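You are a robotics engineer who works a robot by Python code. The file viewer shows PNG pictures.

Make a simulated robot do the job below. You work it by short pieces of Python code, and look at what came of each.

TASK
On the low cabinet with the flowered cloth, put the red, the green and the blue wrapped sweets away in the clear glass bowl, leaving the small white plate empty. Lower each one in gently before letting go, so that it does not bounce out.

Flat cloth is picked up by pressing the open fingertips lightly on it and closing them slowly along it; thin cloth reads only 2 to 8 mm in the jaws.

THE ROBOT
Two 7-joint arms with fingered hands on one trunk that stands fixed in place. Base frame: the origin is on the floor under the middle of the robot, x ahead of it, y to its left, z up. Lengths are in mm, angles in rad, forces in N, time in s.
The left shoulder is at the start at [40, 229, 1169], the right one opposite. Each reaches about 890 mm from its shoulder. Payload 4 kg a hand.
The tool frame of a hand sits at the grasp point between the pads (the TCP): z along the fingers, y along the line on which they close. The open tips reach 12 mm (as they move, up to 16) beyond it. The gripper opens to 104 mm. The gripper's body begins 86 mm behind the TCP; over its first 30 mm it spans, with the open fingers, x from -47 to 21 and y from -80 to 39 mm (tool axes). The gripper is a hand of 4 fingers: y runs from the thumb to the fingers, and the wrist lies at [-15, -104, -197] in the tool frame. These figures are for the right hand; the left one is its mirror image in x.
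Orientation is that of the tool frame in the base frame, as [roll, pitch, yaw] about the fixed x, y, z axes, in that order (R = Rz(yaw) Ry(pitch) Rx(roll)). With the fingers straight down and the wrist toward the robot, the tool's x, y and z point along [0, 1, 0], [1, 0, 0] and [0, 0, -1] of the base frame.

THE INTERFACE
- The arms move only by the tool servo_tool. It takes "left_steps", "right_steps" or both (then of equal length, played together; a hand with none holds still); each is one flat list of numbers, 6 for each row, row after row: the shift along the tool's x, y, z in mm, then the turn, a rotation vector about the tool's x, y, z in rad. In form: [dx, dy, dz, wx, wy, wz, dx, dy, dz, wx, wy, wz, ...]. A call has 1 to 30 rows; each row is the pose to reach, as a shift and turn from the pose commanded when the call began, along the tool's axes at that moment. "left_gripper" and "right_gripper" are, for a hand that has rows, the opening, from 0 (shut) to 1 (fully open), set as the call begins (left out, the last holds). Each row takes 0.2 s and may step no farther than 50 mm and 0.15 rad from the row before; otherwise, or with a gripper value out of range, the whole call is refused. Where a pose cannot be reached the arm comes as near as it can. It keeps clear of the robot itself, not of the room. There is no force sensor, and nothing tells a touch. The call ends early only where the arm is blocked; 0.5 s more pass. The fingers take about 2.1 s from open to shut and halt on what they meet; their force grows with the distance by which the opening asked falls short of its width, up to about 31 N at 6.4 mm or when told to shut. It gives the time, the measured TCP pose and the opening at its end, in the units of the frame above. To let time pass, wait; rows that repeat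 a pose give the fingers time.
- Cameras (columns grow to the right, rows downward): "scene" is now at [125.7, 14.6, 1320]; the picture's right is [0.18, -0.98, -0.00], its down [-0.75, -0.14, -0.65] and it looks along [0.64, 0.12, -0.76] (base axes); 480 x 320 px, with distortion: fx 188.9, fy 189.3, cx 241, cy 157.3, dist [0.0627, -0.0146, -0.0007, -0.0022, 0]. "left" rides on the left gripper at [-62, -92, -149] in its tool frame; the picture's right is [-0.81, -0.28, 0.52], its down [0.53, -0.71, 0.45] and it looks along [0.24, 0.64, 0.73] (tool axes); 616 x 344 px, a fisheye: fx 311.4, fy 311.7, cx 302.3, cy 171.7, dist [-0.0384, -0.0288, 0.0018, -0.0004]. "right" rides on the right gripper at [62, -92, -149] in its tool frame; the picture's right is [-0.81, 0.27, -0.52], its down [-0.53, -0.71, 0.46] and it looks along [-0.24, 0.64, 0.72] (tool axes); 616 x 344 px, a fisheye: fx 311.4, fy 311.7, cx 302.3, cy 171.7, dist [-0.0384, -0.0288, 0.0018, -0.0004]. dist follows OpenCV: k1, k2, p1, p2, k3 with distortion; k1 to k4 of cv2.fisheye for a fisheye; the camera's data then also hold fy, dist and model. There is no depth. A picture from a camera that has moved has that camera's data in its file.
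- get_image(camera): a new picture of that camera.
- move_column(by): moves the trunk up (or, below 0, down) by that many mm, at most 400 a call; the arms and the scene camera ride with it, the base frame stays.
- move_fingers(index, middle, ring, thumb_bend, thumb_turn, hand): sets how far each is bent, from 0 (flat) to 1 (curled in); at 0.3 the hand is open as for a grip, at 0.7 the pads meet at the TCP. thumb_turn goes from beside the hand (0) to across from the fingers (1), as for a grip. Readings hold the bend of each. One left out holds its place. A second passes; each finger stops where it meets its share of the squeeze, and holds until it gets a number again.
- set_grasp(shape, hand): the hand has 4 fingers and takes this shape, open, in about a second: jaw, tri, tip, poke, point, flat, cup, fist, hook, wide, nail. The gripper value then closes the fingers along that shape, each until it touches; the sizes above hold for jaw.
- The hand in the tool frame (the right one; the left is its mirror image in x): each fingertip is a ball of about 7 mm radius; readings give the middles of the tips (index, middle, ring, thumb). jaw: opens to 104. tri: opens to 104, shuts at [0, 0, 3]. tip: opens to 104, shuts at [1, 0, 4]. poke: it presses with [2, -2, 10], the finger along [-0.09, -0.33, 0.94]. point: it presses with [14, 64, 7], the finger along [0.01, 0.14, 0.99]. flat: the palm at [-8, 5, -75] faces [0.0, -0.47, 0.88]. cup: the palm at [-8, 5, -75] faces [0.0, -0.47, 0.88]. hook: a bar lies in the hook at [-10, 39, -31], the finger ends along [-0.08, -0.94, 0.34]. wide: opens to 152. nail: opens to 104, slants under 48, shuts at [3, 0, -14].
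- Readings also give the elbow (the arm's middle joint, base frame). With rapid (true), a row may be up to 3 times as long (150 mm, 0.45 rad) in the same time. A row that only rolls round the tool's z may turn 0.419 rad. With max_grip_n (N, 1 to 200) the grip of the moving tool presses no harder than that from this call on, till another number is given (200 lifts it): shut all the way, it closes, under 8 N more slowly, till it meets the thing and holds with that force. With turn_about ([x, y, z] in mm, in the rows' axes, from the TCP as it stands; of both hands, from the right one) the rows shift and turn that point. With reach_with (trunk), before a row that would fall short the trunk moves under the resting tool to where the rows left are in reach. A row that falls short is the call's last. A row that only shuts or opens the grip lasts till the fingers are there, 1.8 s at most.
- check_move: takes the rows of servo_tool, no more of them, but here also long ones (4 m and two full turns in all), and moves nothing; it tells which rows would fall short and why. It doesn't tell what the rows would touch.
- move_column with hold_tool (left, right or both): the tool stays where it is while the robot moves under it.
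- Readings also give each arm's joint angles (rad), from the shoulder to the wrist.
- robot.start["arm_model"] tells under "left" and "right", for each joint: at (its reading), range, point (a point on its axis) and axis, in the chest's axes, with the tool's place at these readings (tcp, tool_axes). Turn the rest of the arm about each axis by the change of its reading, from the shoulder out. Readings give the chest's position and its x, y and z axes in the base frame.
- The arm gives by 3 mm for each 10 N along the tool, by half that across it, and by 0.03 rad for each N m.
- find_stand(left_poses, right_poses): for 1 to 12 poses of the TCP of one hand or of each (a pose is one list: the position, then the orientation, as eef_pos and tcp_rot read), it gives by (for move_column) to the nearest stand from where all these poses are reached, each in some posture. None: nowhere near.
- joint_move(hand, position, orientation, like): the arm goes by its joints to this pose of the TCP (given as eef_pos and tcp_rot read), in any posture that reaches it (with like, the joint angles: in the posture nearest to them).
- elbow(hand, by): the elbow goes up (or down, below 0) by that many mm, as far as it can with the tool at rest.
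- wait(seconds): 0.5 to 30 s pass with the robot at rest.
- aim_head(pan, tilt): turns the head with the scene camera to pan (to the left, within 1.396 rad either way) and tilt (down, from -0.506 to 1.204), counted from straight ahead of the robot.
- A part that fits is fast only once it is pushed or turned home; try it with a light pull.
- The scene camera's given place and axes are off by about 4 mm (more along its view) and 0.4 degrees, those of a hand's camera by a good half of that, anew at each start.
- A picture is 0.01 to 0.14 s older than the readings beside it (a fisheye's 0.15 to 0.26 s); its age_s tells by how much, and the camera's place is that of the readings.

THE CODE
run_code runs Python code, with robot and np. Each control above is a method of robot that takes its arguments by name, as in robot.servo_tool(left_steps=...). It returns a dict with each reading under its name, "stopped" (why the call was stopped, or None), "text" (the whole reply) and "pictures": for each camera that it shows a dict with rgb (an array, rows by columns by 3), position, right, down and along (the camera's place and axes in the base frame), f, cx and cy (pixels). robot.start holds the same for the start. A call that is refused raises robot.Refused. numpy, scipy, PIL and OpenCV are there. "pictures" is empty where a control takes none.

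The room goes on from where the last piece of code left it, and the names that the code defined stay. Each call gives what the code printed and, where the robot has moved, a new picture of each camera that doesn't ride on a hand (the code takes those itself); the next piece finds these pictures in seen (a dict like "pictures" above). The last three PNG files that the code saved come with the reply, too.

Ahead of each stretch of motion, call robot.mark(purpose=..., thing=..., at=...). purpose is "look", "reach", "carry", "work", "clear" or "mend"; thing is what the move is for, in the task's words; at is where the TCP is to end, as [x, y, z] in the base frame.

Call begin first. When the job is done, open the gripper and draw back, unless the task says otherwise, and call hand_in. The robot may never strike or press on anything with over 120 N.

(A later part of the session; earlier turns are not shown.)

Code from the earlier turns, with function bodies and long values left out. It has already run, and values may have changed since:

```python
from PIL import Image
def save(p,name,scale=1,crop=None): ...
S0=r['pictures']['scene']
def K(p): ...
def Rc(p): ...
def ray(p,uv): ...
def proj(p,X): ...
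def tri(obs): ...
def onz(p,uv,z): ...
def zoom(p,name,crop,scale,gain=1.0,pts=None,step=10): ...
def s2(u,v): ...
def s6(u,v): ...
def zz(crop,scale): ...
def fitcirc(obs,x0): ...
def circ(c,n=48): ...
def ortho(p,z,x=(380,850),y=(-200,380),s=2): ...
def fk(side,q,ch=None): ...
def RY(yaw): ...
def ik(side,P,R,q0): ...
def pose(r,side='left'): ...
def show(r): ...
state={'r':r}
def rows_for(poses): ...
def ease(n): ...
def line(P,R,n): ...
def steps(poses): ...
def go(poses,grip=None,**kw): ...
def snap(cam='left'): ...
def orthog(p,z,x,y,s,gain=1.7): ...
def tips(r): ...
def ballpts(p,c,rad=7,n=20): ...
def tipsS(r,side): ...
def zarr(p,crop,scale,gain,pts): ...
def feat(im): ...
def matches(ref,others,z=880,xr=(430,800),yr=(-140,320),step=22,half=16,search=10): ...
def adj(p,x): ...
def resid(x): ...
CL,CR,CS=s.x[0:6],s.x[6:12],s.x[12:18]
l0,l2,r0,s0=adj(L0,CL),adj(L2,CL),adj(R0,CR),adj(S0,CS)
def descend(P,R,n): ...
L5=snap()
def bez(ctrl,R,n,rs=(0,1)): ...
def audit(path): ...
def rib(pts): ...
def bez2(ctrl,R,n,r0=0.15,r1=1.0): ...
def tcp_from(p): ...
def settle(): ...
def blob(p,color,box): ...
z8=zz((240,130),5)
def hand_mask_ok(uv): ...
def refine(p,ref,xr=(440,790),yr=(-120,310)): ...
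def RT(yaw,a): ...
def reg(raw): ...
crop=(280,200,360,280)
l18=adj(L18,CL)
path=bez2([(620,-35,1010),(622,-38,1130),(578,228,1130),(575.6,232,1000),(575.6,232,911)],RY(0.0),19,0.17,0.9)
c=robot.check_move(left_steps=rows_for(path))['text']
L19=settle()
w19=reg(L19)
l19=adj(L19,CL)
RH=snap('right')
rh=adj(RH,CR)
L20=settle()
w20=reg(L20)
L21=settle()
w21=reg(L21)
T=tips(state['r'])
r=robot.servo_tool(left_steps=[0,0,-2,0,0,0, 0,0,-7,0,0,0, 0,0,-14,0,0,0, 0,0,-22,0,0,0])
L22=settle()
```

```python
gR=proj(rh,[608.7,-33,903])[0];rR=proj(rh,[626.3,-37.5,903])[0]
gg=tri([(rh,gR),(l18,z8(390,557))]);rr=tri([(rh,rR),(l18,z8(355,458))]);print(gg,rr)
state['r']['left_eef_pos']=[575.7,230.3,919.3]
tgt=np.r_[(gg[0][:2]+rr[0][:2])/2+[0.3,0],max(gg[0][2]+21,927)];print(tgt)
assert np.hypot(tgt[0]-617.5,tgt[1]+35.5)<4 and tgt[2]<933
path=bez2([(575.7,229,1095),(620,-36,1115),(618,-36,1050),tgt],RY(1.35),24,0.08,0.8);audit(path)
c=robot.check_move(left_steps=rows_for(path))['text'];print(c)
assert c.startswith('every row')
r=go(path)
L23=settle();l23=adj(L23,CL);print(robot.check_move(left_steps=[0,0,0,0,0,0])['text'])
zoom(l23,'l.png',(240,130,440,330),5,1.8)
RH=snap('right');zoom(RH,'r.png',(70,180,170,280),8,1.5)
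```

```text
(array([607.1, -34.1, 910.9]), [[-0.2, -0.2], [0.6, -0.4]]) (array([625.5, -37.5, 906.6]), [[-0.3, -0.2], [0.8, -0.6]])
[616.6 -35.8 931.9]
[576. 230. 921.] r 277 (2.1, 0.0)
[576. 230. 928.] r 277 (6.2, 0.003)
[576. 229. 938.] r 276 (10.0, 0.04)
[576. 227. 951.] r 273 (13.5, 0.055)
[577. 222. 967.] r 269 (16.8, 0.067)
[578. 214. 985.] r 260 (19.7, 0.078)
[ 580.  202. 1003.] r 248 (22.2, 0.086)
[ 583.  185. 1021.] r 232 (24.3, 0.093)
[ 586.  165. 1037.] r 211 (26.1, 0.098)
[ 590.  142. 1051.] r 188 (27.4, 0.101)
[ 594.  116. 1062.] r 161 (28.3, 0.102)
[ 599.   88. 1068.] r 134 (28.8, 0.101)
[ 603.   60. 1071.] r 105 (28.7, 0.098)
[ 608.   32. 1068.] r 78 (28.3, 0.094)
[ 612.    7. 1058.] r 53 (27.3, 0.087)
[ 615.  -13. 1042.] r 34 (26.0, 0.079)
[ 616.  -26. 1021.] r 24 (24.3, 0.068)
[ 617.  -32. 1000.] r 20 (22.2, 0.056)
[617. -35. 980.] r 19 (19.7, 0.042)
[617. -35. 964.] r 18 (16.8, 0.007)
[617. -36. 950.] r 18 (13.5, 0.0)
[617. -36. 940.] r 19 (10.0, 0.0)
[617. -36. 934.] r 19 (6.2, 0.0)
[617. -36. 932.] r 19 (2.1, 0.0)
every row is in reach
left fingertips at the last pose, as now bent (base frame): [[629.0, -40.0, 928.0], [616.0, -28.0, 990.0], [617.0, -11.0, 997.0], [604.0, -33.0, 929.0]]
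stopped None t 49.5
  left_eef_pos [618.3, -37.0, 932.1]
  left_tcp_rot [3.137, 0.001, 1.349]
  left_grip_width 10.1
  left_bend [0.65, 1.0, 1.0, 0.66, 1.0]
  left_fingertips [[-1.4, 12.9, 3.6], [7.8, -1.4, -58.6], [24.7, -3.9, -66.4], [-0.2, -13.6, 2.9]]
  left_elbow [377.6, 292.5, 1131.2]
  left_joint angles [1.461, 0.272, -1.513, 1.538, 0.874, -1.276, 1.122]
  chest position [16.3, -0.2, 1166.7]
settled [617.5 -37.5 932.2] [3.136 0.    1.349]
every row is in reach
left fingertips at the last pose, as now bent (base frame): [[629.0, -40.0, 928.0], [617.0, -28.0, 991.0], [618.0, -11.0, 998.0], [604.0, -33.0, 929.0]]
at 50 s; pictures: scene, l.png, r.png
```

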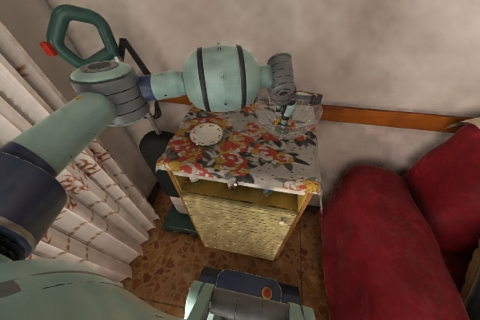

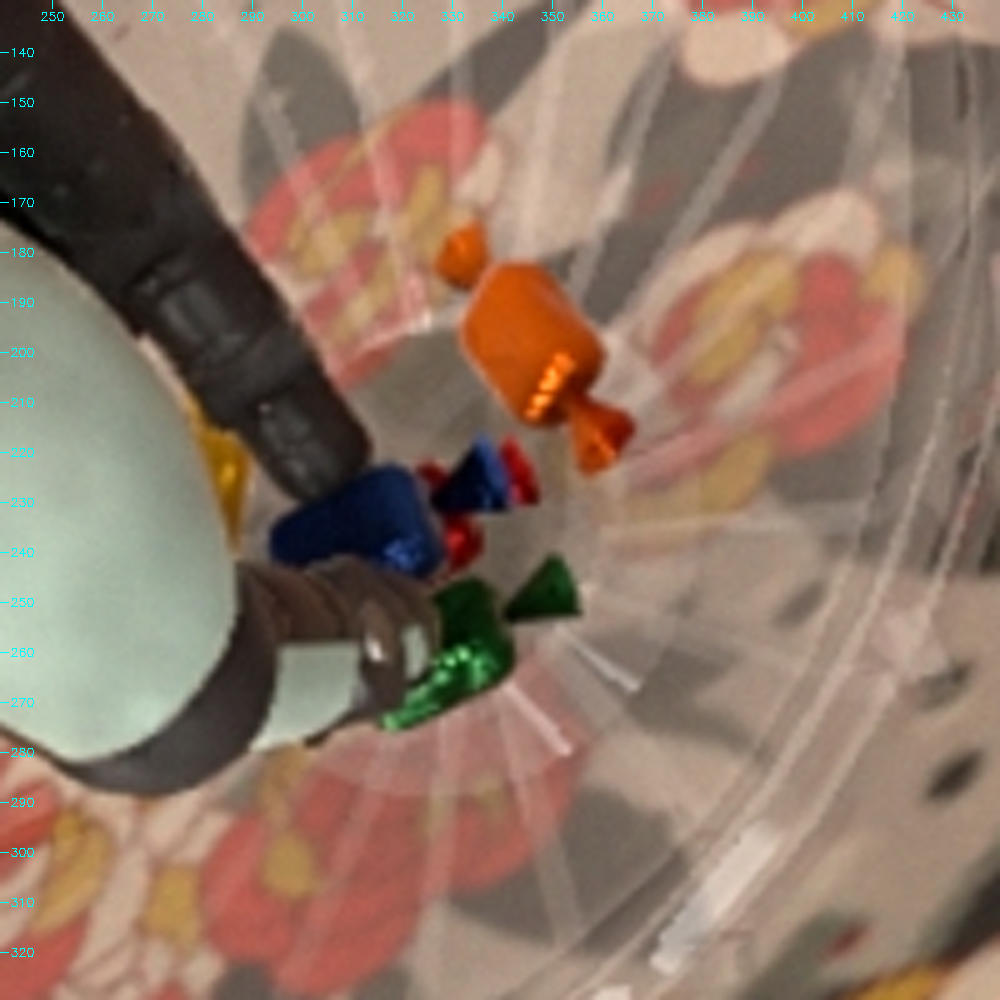

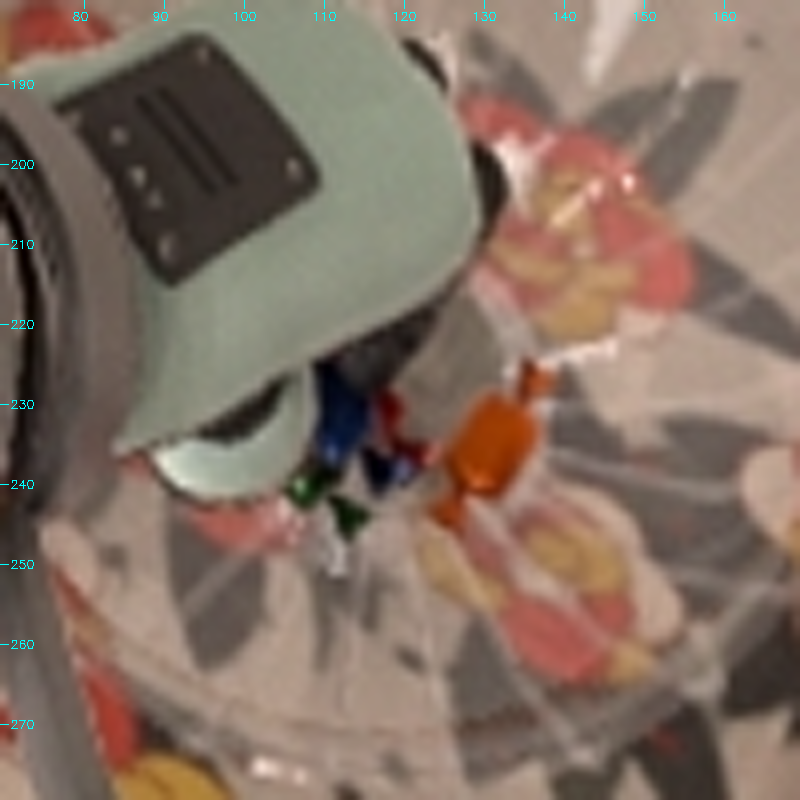

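```python
r=robot.servo_tool(left_steps=[0.4,0.2,2.2,0,0,0, 0.8,0.5,4.2,0,0,0]);state['r']=r;show(r)
robot.mark(purpose='clear',thing='blue wrapped sweet',at=[617.5,-36,928])
r=robot.servo_tool(left_steps=[0,0,0,0,0,0],left_gripper=19/104);state['r']=r;show(r)
L24=settle();l24=adj(L24,CL)
zoom(l24,'l.png',(240,130,440,330),5,1.8)
RH=snap('right');zoom(RH,'r.png',(70,180,170,280),8,1.5)
```

```text
stopped None t 50.2
  left_eef_pos [619.1, -35.5, 928.7]
  left_tcp_rot [3.137, 0.001, 1.349]
  left_grip_width 10.1
  left_bend [0.65, 1.0, 1.0, 0.66, 1.0]
  left_fingertips [[-1.4, 12.9, 3.6], [7.8, -1.4, -58.6], [24.7, -3.9, -66.4], [-0.2, -13.6, 2.9]]
  left_elbow [377.5, 294.1, 1127.9]
  left_joint angles [1.456, 0.272, -1.517, 1.536, 0.867, -1.272, 1.124]
  chest position [16.3, -0.1, 1166.7]
stopped None t 51.7
  left_eef_pos [619.1, -35.3, 928.8]
  left_tcp_rot [3.137, 0.001, 1.351]
  left_grip_width 16.3
  left_bend [0.61, 0.96, 0.96, 0.63, 1.0]
  left_fingertips [[0.0, 18.4, 4.0], [8.2, -4.9, -51.2], [25.2, -7.1, -57.3], [-0.4, -17.4, 2.7]]
  left_elbow [374.8, 291.2, 1127.7]
  left_joint angles [1.456, 0.272, -1.517, 1.538, 0.867, -1.272, 1.124]
  chest position [16.2, -0.1, 1166.7]
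settled [618.8 -34.9 928.1] [3.137 0.001 1.349]
at 52 s; pictures: scene, l.png, r.png
```

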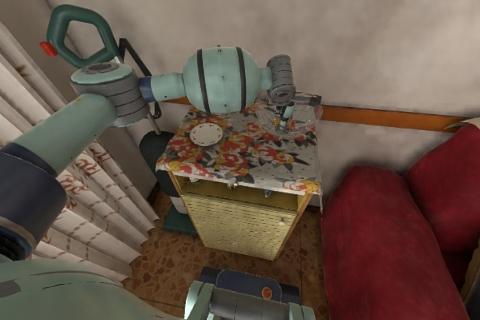

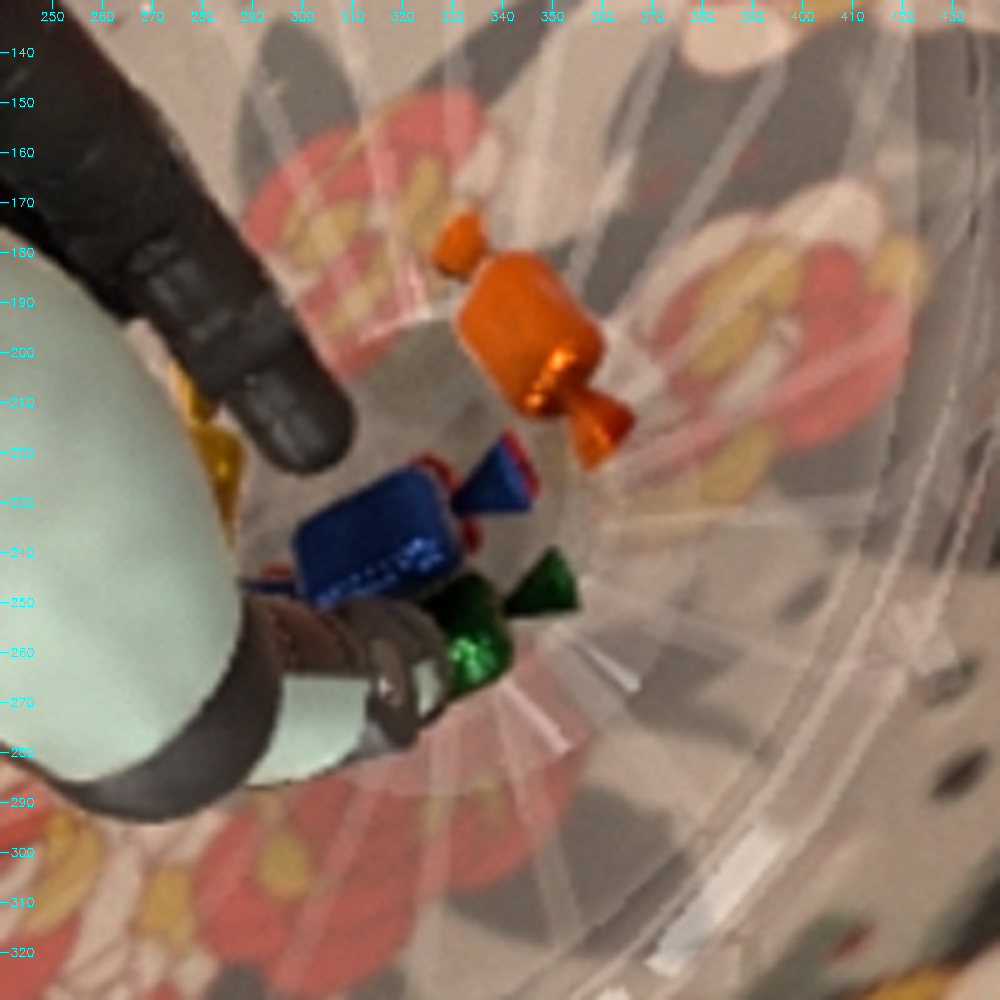

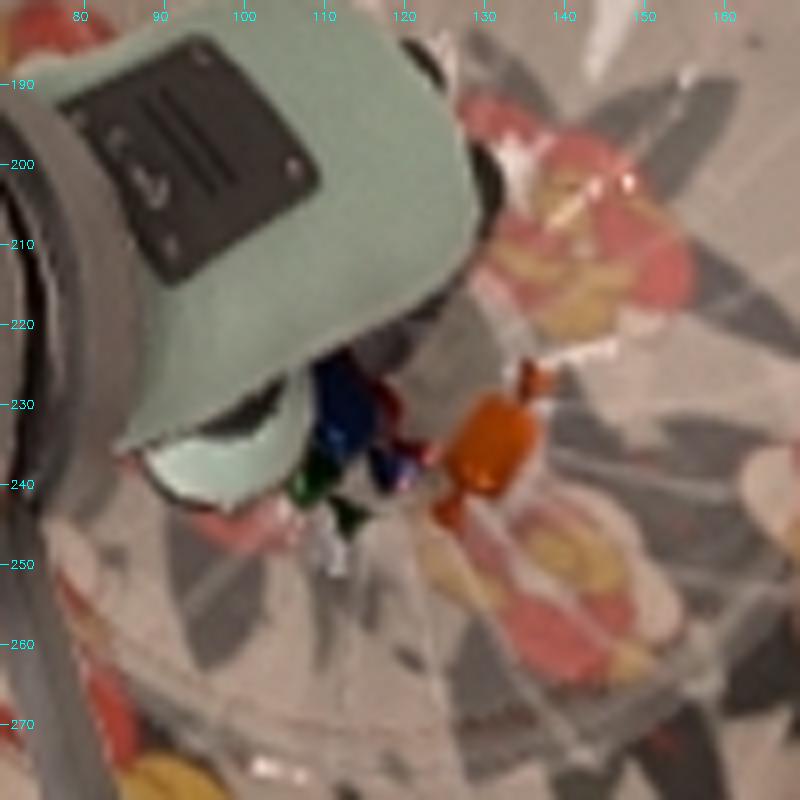

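```python
robot.mark(purpose='clear',thing='clear glass bowl',at=[510,120,1150])
path=bez2([(622,-37,1060),(622,-37,1140),(510,120,1150)],RY(np.pi/2),13,0.25,1.0);audit(path)
c=robot.check_move(left_steps=rows_for(path))['text'];print(c)
assert c.startswith('every row')
r=go(path,grip=1.0)
LF=snap();RH=snap('right');rh=adj(RH,CR);lf=adj(LF,CL)
save(LF,'l.png',2)
Image.fromarray(np.hstack([orthog(p,905,(575,695),(-100,20),5,1.5) for p in (r0,rh,lf)])).save('r.png')
SF=snap('scene')
Image.fromarray(np.hstack([zarr(p,(150,70,340,220),4,1.3,None) for p in (S0,SF)])).save('s.png')
```

```text
[619. -35. 934.] r 17 (5.5, 0.0)
[619. -35. 949.] r 16 (15.6, 0.0)
[620. -35. 973.] r 16 (24.3, 0.0)
[ 619.  -34. 1005.] r 16 (31.4, 0.009)
[ 617.  -31. 1041.] r 20 (36.6, 0.018)
[ 610.  -20. 1079.] r 32 (39.7, 0.024)
[ 595.    1. 1110.] r 58 (40.7, 0.027)
[ 575.   29. 1130.] r 92 (39.8, 0.029)
[ 554.   58. 1140.] r 127 (36.6, 0.029)
[ 536.   83. 1146.] r 158 (31.4, 0.028)
[ 522.  103. 1149.] r 182 (24.3, 0.025)
[ 513.  116. 1150.] r 198 (15.6, 0.02)
[ 510.  120. 1150.] r 203 (5.5, 0.013)
every row is in reach
left fingertips at the last pose, as now bent (base frame): [[526.0, 118.0, 1145.0], [503.0, 126.0, 1201.0], [501.0, 143.0, 1207.0], [491.0, 118.0, 1147.0]]
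stopped None t 54.7
  left_eef_pos [509.2, 118.1, 1150.4]
  left_tcp_rot [-3.142, 0.002, 1.575]
  left_grip_width 95.5
  left_bend [0.32, 0.93, 0.95, 0.33, 0.97]
  left_fingertips [[0.6, 54.1, 3.4], [8.8, -3.1, -46.5], [24.8, -6.8, -56.1], [0.1, -59.8, 1.7]]
  left_elbow [320.1, 422.2, 1238.9]
  left_joint angles [1.789, 0.672, -1.239, 2.014, 1.278, -1.754, 1.26]
  chest position [16.0, -0.0, 1167.2]
at 57 s; pictures: scene, r.png, t.png, s.png
```

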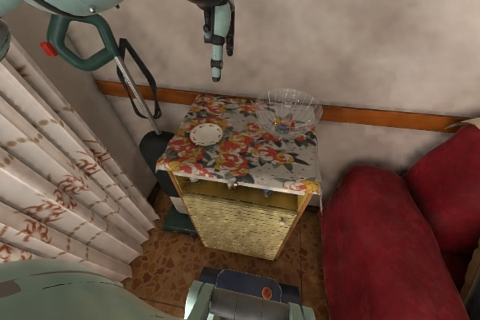

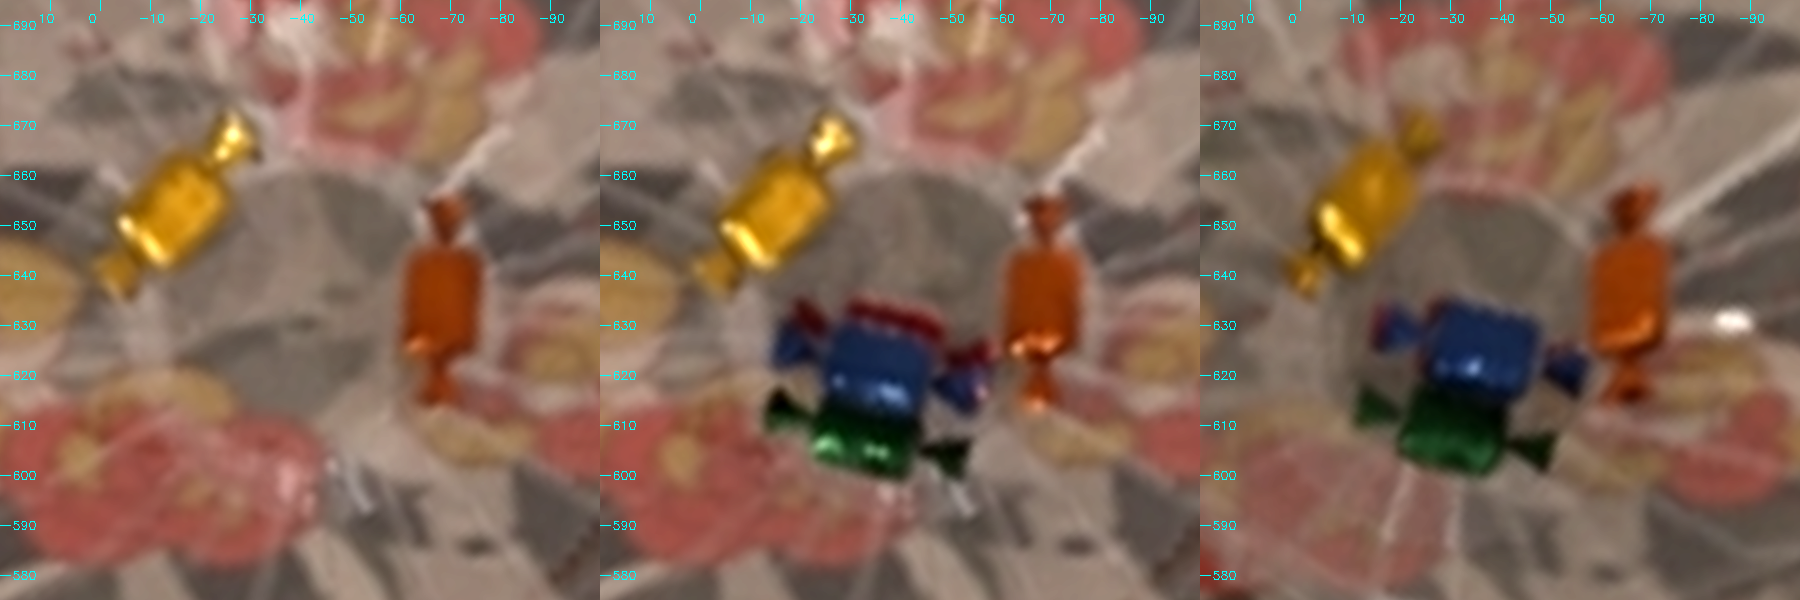

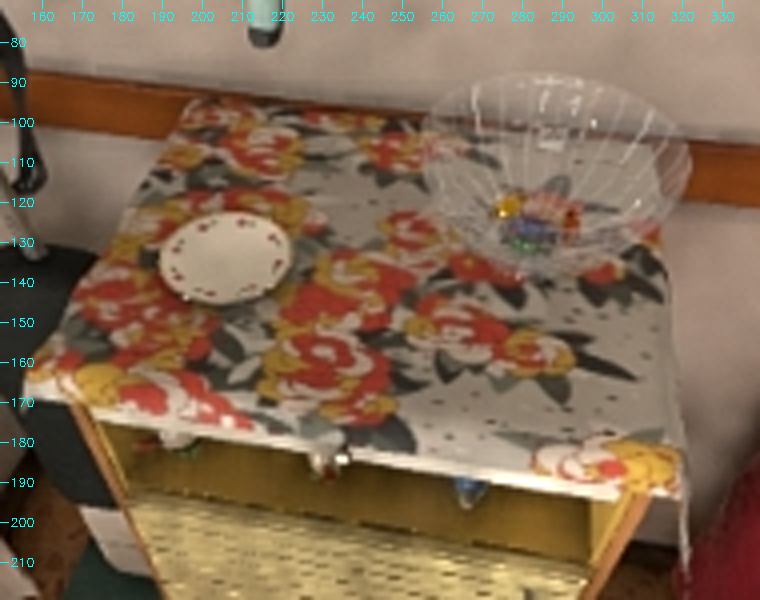

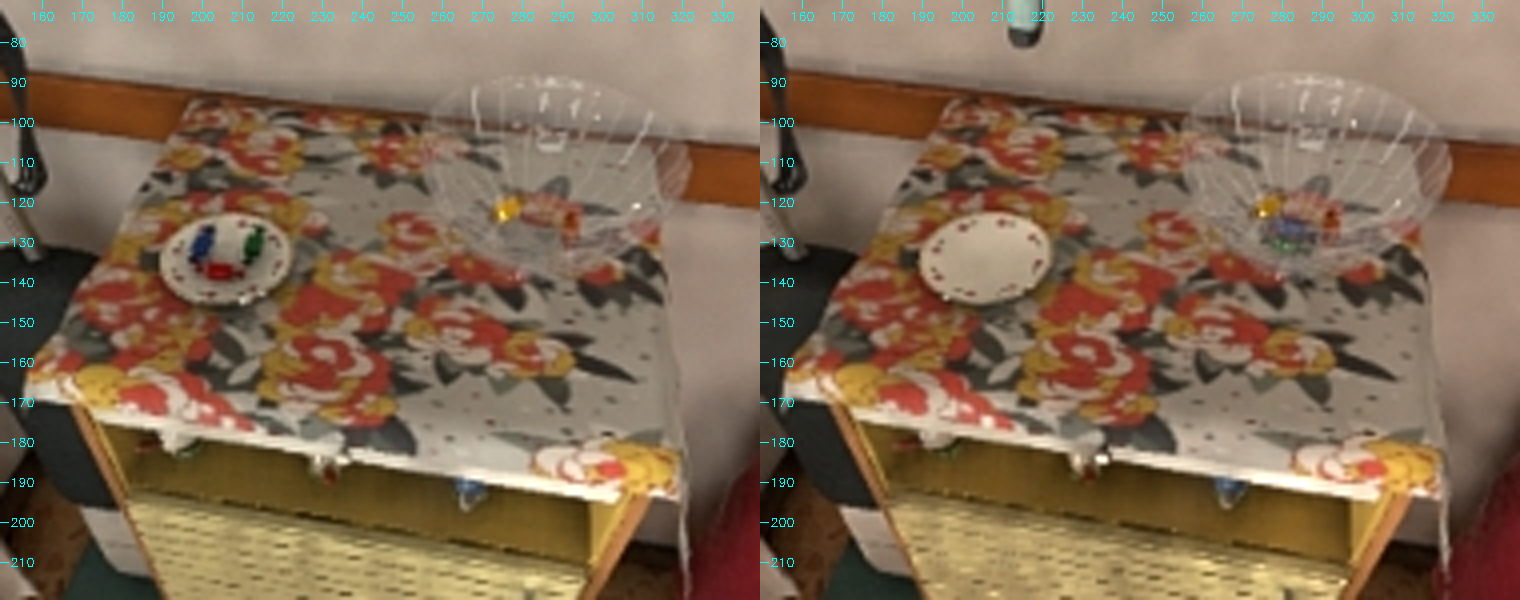

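Request:
hand_in()

```text
Handed in.
```

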